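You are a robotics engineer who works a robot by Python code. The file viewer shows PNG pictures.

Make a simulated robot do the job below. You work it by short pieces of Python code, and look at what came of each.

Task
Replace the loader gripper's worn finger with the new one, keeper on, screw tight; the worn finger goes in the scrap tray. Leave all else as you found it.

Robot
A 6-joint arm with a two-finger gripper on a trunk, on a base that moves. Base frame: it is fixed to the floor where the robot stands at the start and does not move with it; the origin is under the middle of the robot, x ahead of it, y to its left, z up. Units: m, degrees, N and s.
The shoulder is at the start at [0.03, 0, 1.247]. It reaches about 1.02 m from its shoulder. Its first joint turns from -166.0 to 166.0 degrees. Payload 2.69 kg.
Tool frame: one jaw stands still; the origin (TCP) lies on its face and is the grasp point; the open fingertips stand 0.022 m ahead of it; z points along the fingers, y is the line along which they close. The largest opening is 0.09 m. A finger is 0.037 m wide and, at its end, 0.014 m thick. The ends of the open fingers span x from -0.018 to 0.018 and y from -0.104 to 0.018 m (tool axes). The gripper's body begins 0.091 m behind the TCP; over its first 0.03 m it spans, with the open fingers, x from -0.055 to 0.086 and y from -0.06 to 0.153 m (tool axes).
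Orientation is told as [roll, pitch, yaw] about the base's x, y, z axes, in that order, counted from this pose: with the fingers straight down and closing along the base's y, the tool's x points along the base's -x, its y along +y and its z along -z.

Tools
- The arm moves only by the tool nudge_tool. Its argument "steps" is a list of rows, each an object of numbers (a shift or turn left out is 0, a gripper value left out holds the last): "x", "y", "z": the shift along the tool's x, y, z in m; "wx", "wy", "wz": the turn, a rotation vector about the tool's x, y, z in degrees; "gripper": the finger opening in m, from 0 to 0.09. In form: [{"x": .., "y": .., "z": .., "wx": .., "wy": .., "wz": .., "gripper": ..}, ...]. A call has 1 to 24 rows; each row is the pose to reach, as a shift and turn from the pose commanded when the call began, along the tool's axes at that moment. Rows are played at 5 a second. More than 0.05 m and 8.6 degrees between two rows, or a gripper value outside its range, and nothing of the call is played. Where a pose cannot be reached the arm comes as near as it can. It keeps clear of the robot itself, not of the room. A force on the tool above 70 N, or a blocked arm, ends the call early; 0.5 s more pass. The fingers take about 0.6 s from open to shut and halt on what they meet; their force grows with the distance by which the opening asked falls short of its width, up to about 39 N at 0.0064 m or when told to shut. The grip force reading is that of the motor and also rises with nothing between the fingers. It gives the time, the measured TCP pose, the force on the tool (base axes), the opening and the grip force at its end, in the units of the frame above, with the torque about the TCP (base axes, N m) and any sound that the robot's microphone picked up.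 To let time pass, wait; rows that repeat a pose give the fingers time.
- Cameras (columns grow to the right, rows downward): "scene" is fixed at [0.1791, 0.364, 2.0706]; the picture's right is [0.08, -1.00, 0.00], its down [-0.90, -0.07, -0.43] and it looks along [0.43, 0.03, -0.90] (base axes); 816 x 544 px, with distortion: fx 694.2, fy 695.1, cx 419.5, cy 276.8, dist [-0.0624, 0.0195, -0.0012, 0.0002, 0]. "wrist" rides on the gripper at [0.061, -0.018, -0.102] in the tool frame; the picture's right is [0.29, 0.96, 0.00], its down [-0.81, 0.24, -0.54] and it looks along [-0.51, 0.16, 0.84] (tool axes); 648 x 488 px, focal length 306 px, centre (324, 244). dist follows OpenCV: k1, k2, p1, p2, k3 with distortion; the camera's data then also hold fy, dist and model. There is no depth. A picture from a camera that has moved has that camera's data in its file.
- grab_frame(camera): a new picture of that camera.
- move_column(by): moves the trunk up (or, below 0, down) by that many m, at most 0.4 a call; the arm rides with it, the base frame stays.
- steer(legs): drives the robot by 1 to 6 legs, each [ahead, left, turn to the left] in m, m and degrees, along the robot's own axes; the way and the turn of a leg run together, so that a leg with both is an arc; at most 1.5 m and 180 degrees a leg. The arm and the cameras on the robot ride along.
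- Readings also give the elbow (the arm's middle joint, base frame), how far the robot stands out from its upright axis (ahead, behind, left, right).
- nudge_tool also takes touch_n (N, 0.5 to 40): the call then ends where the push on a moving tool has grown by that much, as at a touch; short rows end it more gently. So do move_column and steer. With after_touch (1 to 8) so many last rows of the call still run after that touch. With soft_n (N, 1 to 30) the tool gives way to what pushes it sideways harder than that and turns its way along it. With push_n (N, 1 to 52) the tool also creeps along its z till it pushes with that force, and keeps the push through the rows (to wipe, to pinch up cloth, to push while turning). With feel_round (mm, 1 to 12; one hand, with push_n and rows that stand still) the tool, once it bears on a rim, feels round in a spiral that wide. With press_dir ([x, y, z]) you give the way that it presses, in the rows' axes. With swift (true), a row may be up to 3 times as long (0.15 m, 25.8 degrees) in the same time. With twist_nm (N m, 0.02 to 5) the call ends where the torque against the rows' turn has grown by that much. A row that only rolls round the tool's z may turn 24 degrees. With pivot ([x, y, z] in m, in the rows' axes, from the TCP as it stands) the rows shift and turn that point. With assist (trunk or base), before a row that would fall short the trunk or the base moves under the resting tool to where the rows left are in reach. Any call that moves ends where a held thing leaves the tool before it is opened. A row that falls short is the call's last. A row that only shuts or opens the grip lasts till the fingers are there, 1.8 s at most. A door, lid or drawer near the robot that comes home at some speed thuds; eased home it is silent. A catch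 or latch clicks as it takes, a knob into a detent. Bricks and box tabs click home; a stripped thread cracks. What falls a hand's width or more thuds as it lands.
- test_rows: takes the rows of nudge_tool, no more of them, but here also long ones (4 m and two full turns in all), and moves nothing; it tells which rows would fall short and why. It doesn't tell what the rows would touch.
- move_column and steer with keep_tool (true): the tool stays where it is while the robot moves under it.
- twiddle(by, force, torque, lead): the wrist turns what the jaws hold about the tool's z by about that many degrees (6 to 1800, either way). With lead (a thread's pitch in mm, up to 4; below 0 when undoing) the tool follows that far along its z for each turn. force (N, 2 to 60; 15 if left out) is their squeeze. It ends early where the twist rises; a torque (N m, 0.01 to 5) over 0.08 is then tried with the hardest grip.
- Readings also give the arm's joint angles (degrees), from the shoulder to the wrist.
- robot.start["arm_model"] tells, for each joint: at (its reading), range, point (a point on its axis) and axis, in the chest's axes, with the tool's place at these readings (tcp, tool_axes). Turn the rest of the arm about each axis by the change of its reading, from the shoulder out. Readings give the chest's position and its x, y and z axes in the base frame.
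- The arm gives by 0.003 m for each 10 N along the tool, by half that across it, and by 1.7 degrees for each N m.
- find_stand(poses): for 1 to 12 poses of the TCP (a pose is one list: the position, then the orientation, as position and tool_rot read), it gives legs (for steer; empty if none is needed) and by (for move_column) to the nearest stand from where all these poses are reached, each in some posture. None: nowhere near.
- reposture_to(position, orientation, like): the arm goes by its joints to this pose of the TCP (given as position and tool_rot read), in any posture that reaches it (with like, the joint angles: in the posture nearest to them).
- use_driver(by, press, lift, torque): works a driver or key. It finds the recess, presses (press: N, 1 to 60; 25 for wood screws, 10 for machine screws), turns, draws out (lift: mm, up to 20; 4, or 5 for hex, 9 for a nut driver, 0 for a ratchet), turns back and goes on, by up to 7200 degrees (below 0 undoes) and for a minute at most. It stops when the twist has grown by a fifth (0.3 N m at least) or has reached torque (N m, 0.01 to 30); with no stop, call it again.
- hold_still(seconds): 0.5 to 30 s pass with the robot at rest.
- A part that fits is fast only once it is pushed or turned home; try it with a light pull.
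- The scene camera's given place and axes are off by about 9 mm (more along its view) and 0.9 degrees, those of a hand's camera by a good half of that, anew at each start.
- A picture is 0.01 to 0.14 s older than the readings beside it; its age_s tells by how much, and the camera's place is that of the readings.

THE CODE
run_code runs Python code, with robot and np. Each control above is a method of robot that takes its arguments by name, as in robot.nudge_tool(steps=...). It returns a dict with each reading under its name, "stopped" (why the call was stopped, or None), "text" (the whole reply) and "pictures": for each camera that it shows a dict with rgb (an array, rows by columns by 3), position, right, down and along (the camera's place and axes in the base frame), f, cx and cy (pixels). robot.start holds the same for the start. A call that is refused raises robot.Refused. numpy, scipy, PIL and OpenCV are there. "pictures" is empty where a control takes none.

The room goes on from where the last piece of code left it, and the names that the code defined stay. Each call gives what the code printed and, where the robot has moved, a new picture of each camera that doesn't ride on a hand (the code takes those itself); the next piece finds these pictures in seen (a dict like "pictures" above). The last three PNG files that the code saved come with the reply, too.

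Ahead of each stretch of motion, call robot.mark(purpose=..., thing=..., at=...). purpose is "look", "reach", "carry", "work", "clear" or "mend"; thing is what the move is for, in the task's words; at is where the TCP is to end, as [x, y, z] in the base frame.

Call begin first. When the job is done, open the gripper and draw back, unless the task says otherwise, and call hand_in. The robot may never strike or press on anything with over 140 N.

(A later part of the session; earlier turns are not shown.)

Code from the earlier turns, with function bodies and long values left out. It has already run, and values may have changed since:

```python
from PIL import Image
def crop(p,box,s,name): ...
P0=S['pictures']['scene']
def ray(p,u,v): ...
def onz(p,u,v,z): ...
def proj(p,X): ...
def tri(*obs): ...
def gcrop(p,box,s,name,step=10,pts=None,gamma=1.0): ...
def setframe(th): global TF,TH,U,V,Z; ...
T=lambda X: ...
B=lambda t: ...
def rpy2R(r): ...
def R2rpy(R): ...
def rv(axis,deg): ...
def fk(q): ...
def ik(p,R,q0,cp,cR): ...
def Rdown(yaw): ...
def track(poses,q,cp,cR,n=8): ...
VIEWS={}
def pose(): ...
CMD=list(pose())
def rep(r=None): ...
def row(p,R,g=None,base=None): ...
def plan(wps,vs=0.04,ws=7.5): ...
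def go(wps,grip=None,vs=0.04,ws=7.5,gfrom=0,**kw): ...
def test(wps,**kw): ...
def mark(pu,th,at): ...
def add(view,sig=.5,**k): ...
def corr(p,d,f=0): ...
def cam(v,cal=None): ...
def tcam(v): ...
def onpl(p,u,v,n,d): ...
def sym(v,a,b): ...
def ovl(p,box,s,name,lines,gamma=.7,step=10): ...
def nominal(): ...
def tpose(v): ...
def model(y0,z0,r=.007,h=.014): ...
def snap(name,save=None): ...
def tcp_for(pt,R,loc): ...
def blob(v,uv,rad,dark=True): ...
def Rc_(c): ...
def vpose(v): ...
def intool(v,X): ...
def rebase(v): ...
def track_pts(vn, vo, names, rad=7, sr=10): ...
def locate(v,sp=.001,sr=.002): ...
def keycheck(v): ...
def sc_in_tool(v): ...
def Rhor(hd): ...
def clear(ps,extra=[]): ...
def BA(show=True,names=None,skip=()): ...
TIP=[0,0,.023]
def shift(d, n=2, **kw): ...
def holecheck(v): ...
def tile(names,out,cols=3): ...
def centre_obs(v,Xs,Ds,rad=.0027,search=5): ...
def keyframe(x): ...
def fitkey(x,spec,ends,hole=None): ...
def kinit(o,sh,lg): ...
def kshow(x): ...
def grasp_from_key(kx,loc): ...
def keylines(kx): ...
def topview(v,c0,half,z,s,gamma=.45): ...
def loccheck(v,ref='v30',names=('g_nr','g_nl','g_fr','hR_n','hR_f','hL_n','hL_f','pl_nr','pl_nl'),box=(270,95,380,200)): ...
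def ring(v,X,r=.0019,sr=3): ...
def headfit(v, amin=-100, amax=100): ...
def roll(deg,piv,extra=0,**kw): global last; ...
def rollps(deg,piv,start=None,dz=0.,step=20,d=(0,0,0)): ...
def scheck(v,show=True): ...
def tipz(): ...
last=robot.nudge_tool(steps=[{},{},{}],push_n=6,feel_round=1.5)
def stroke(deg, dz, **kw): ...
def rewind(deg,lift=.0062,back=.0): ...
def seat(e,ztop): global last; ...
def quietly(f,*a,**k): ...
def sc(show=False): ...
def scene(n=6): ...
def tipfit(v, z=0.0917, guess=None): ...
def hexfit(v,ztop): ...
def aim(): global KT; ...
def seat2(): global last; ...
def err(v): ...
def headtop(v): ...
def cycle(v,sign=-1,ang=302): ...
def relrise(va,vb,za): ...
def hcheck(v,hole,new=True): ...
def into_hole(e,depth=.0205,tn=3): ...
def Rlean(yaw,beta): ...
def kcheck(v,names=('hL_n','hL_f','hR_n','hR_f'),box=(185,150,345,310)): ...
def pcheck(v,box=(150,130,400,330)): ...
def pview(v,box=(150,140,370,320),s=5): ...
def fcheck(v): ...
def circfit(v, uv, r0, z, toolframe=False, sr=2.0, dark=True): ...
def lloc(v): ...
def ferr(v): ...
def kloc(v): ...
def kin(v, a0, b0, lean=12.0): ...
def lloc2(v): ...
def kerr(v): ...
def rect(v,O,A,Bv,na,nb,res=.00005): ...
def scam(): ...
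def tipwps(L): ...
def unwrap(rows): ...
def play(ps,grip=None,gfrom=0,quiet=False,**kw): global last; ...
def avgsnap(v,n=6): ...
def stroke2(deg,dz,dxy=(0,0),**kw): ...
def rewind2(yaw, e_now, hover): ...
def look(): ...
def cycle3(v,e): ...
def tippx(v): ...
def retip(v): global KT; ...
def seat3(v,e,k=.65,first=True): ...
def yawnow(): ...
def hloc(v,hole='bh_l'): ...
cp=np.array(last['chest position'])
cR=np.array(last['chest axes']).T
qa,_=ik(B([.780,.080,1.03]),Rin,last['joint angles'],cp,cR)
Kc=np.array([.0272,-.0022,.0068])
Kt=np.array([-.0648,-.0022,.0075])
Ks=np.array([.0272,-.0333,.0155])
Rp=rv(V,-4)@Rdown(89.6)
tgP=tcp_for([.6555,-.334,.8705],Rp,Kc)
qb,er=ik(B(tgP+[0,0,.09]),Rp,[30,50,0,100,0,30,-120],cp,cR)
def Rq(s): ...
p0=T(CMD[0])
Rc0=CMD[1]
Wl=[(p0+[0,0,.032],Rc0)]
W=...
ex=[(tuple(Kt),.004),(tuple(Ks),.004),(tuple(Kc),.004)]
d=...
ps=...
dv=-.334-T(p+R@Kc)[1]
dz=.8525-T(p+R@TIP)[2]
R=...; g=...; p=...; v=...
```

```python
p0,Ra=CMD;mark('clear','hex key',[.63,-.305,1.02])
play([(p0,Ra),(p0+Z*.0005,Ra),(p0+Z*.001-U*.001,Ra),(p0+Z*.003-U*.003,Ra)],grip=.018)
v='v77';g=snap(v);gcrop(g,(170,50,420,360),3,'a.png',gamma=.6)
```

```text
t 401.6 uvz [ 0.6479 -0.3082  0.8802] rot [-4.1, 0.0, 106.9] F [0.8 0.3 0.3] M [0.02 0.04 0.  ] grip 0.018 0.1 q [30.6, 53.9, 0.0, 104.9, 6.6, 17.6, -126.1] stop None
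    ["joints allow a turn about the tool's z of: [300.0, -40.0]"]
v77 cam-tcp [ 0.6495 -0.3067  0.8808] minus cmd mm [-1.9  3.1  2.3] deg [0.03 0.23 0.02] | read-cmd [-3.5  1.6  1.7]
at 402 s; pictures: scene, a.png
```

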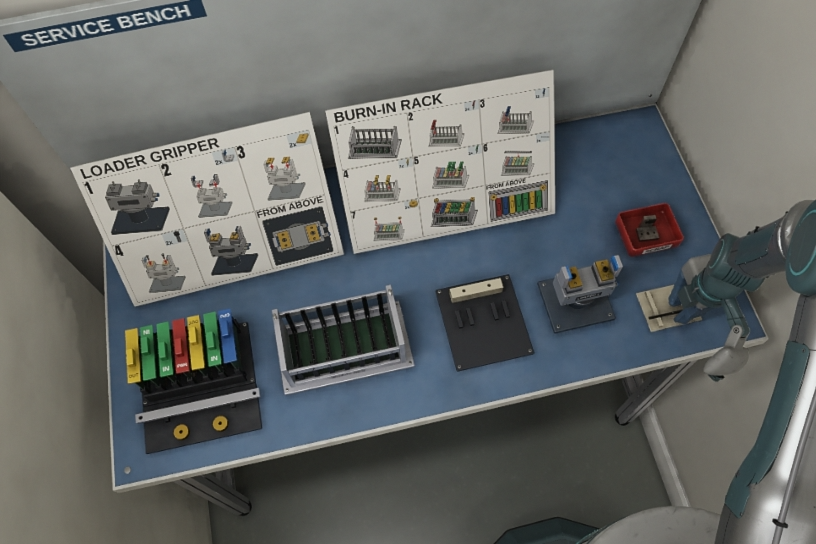

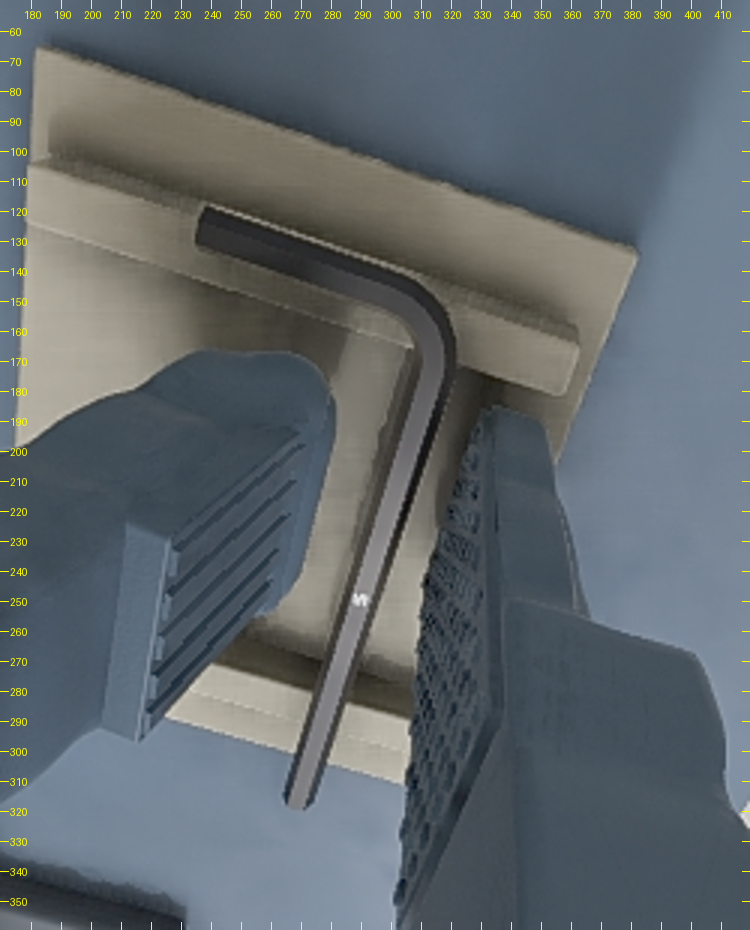

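```python
p0=T(CMD[0]);Ra=CMD[1];mark('clear','hex key',[.60,-.30,1.04])
go([(p0+[-.001,.001,.035],Ra),([.63,-.304,.99],Ra),([.60,-.30,1.04],Ra)],grip=.07,gfrom=2,vs=.03)
v='v78';g=snap(v);avgsnap(v,5);S=scam()
Image.fromarray((255*(VIEWS[v]['rgb']/255.)**.75).astype(np.uint8)).resize((1296,976),Image.BICUBIC).save('a.png')
im=Image.new('RGB',(1400,1400))
for i,a_ in enumerate((P0['rgb'],S['rgb'])): im.paste(Image.fromarray(a_).crop((370,195,720,370)).resize((1400,700),Image.BICUBIC),(0,700*i))
im.save('b.png')
im=Image.new('RGB',(1400,1200))
for i,a_ in enumerate((P0['rgb'],S['rgb'])): im.paste(Image.fromarray(a_).crop((70,180,770,480)).resize((1400,600),Image.BICUBIC),(0,600*i))
im.save('c.png')
```

```text
t 403.5 uvz [ 0.5997 -0.3004  1.0414] rot [-4.1, -0.2, 106.8] F [ 0.2 -0.4  0.4] M [-0.01 -0.02  0.03] grip 0.0705 0.2 q [32.8, 30.9, 0.0, 116.5, 4.7, 29.3, -126.2] stop None
    ["joints allow a turn about the tool's z of: [300.0, -40.0]"]
v78 cam-tcp [ 0.6004 -0.3001  1.043 ] minus cmd mm [ 0.4 -0.1  3. ] deg [ 0.27  0.2  -0.07] | read-cmd [-0.3 -0.4  1.4]
at 403 s; pictures: scene, a.png, b.png, c.png
```

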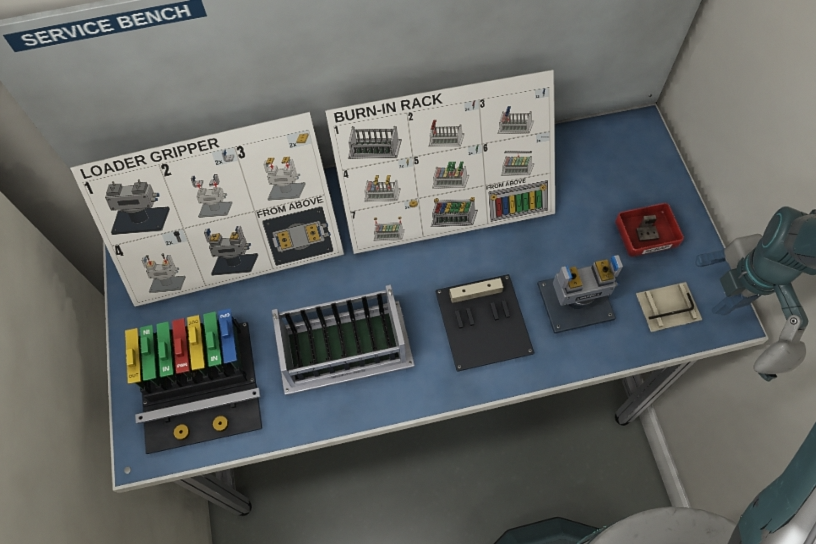

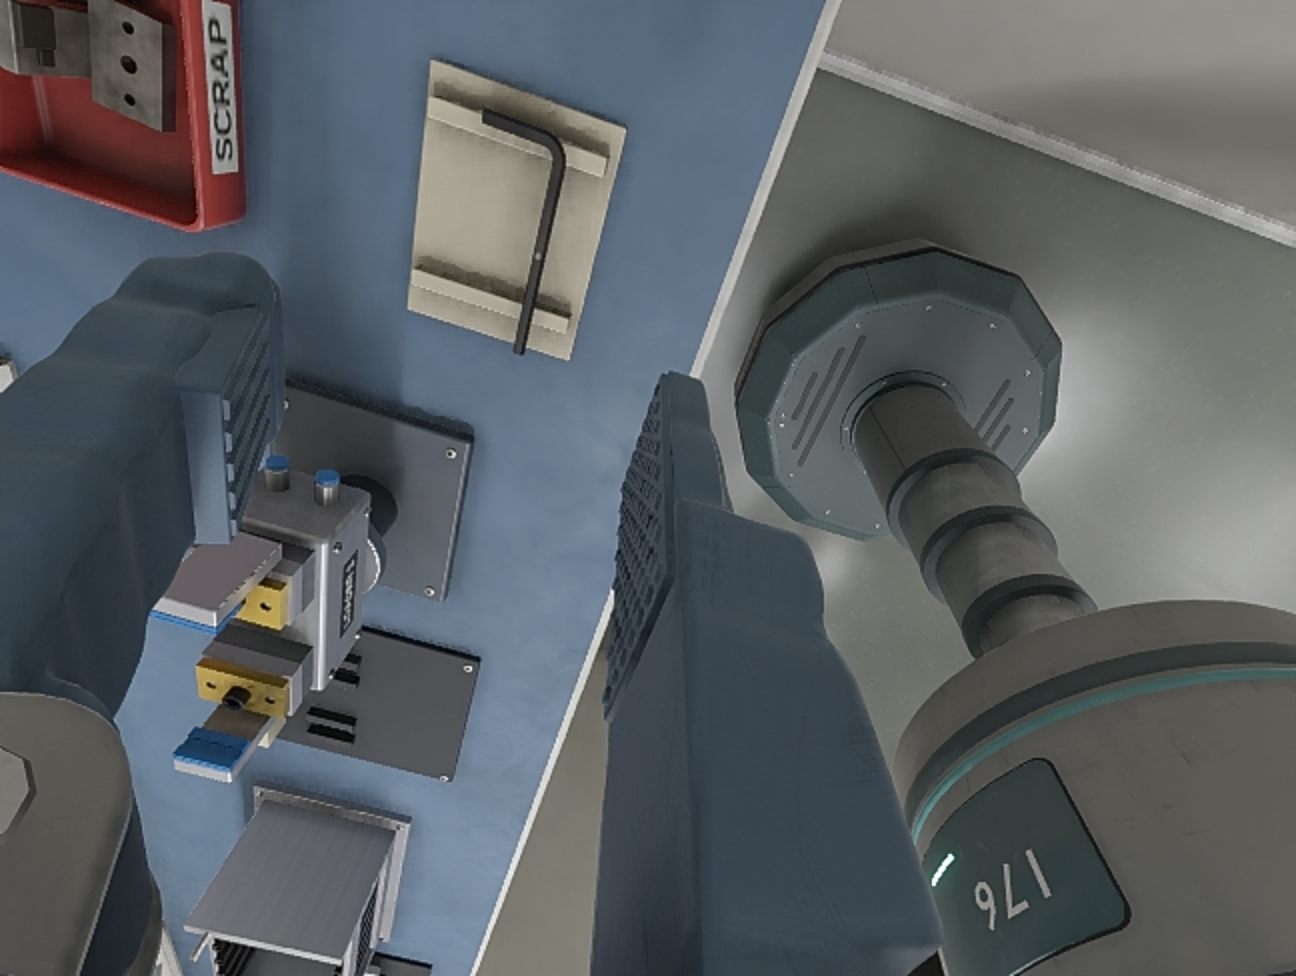

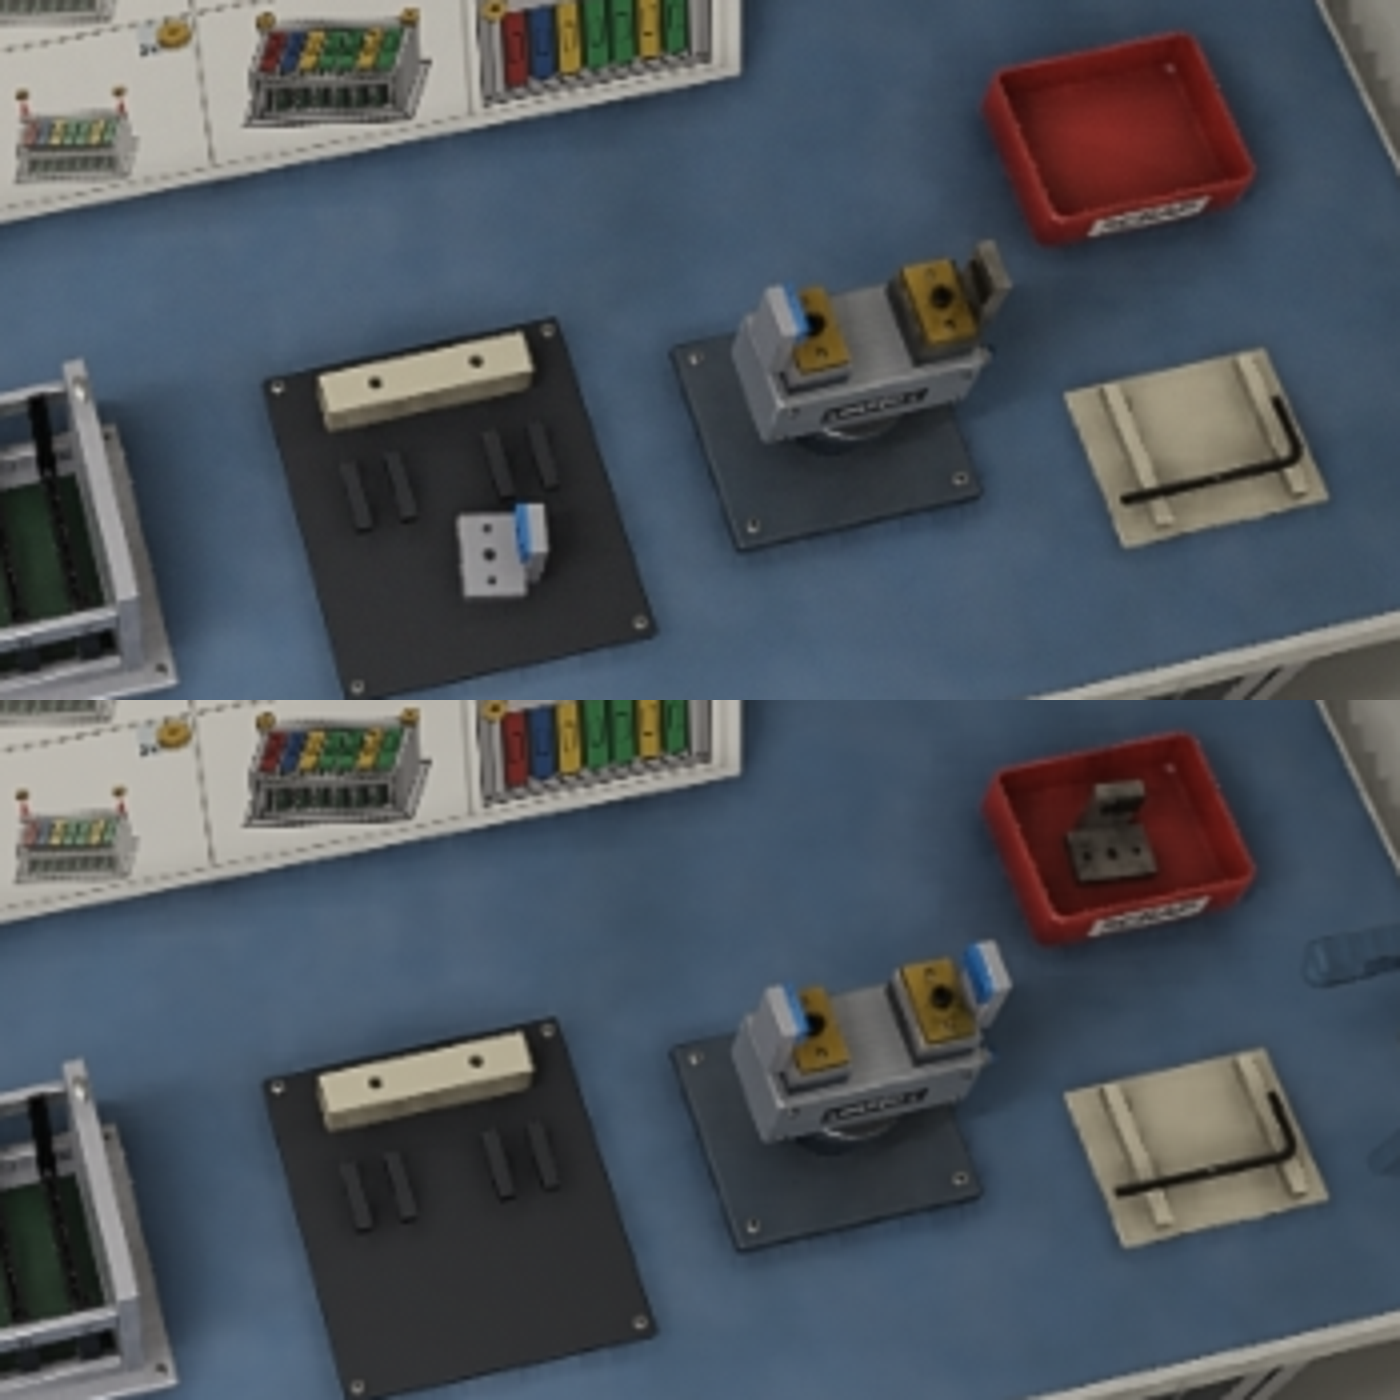

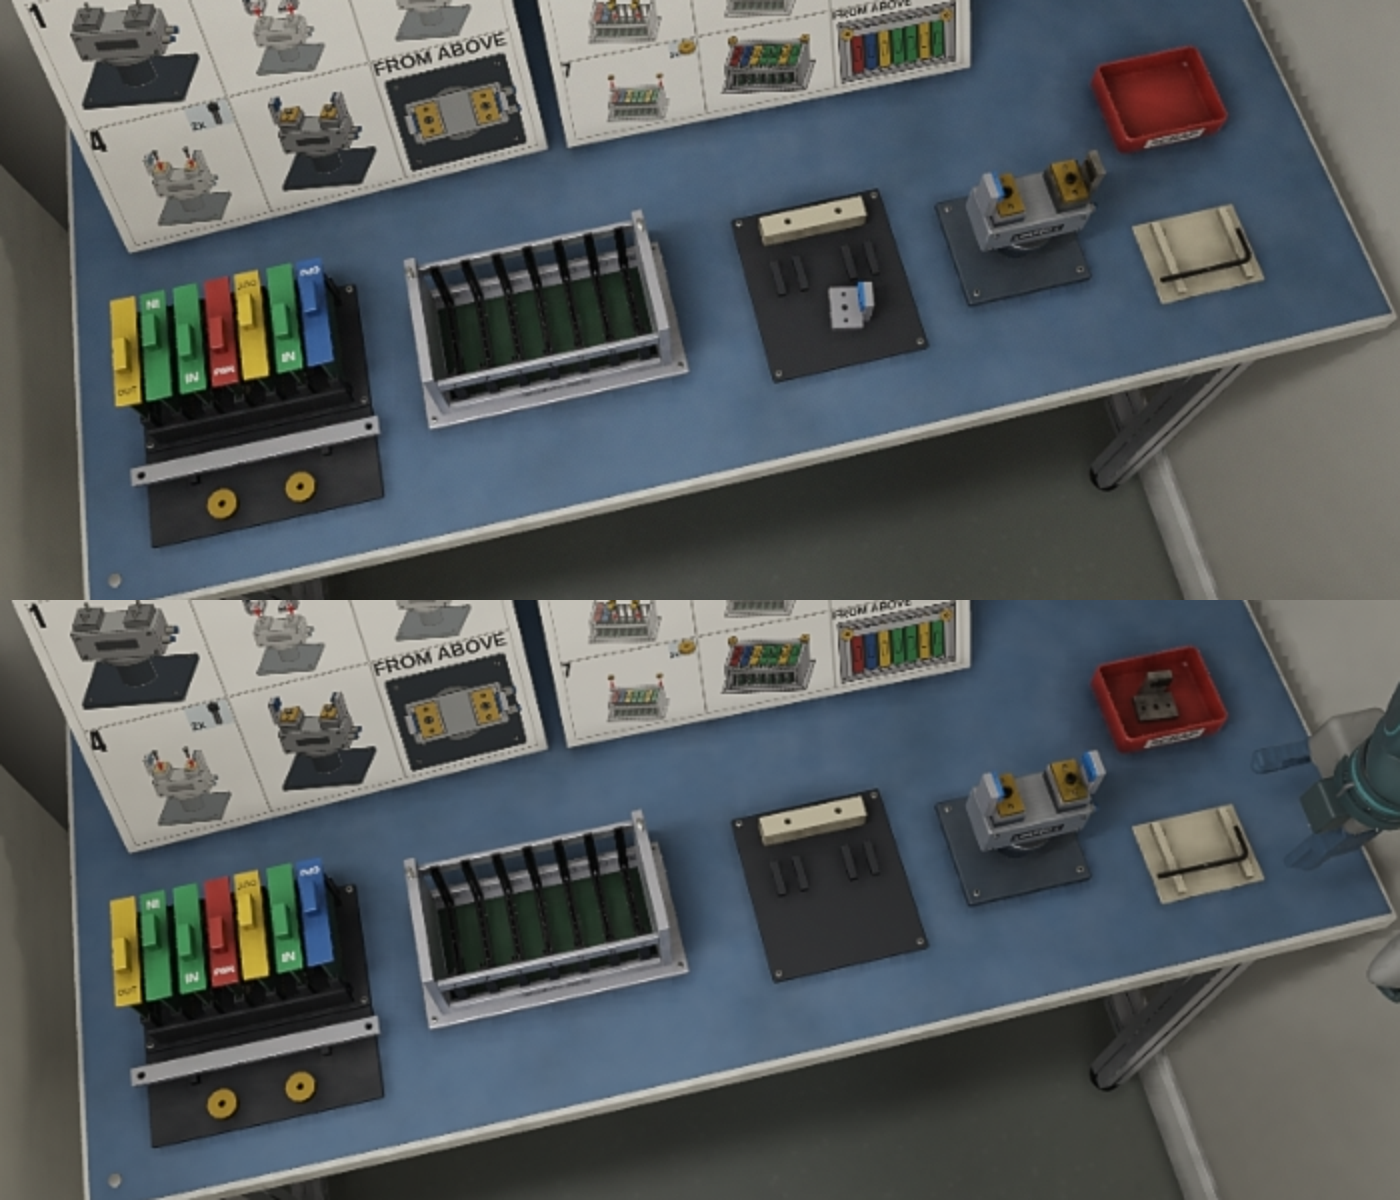

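Request:
hand_in()

```text
Handed in.
```

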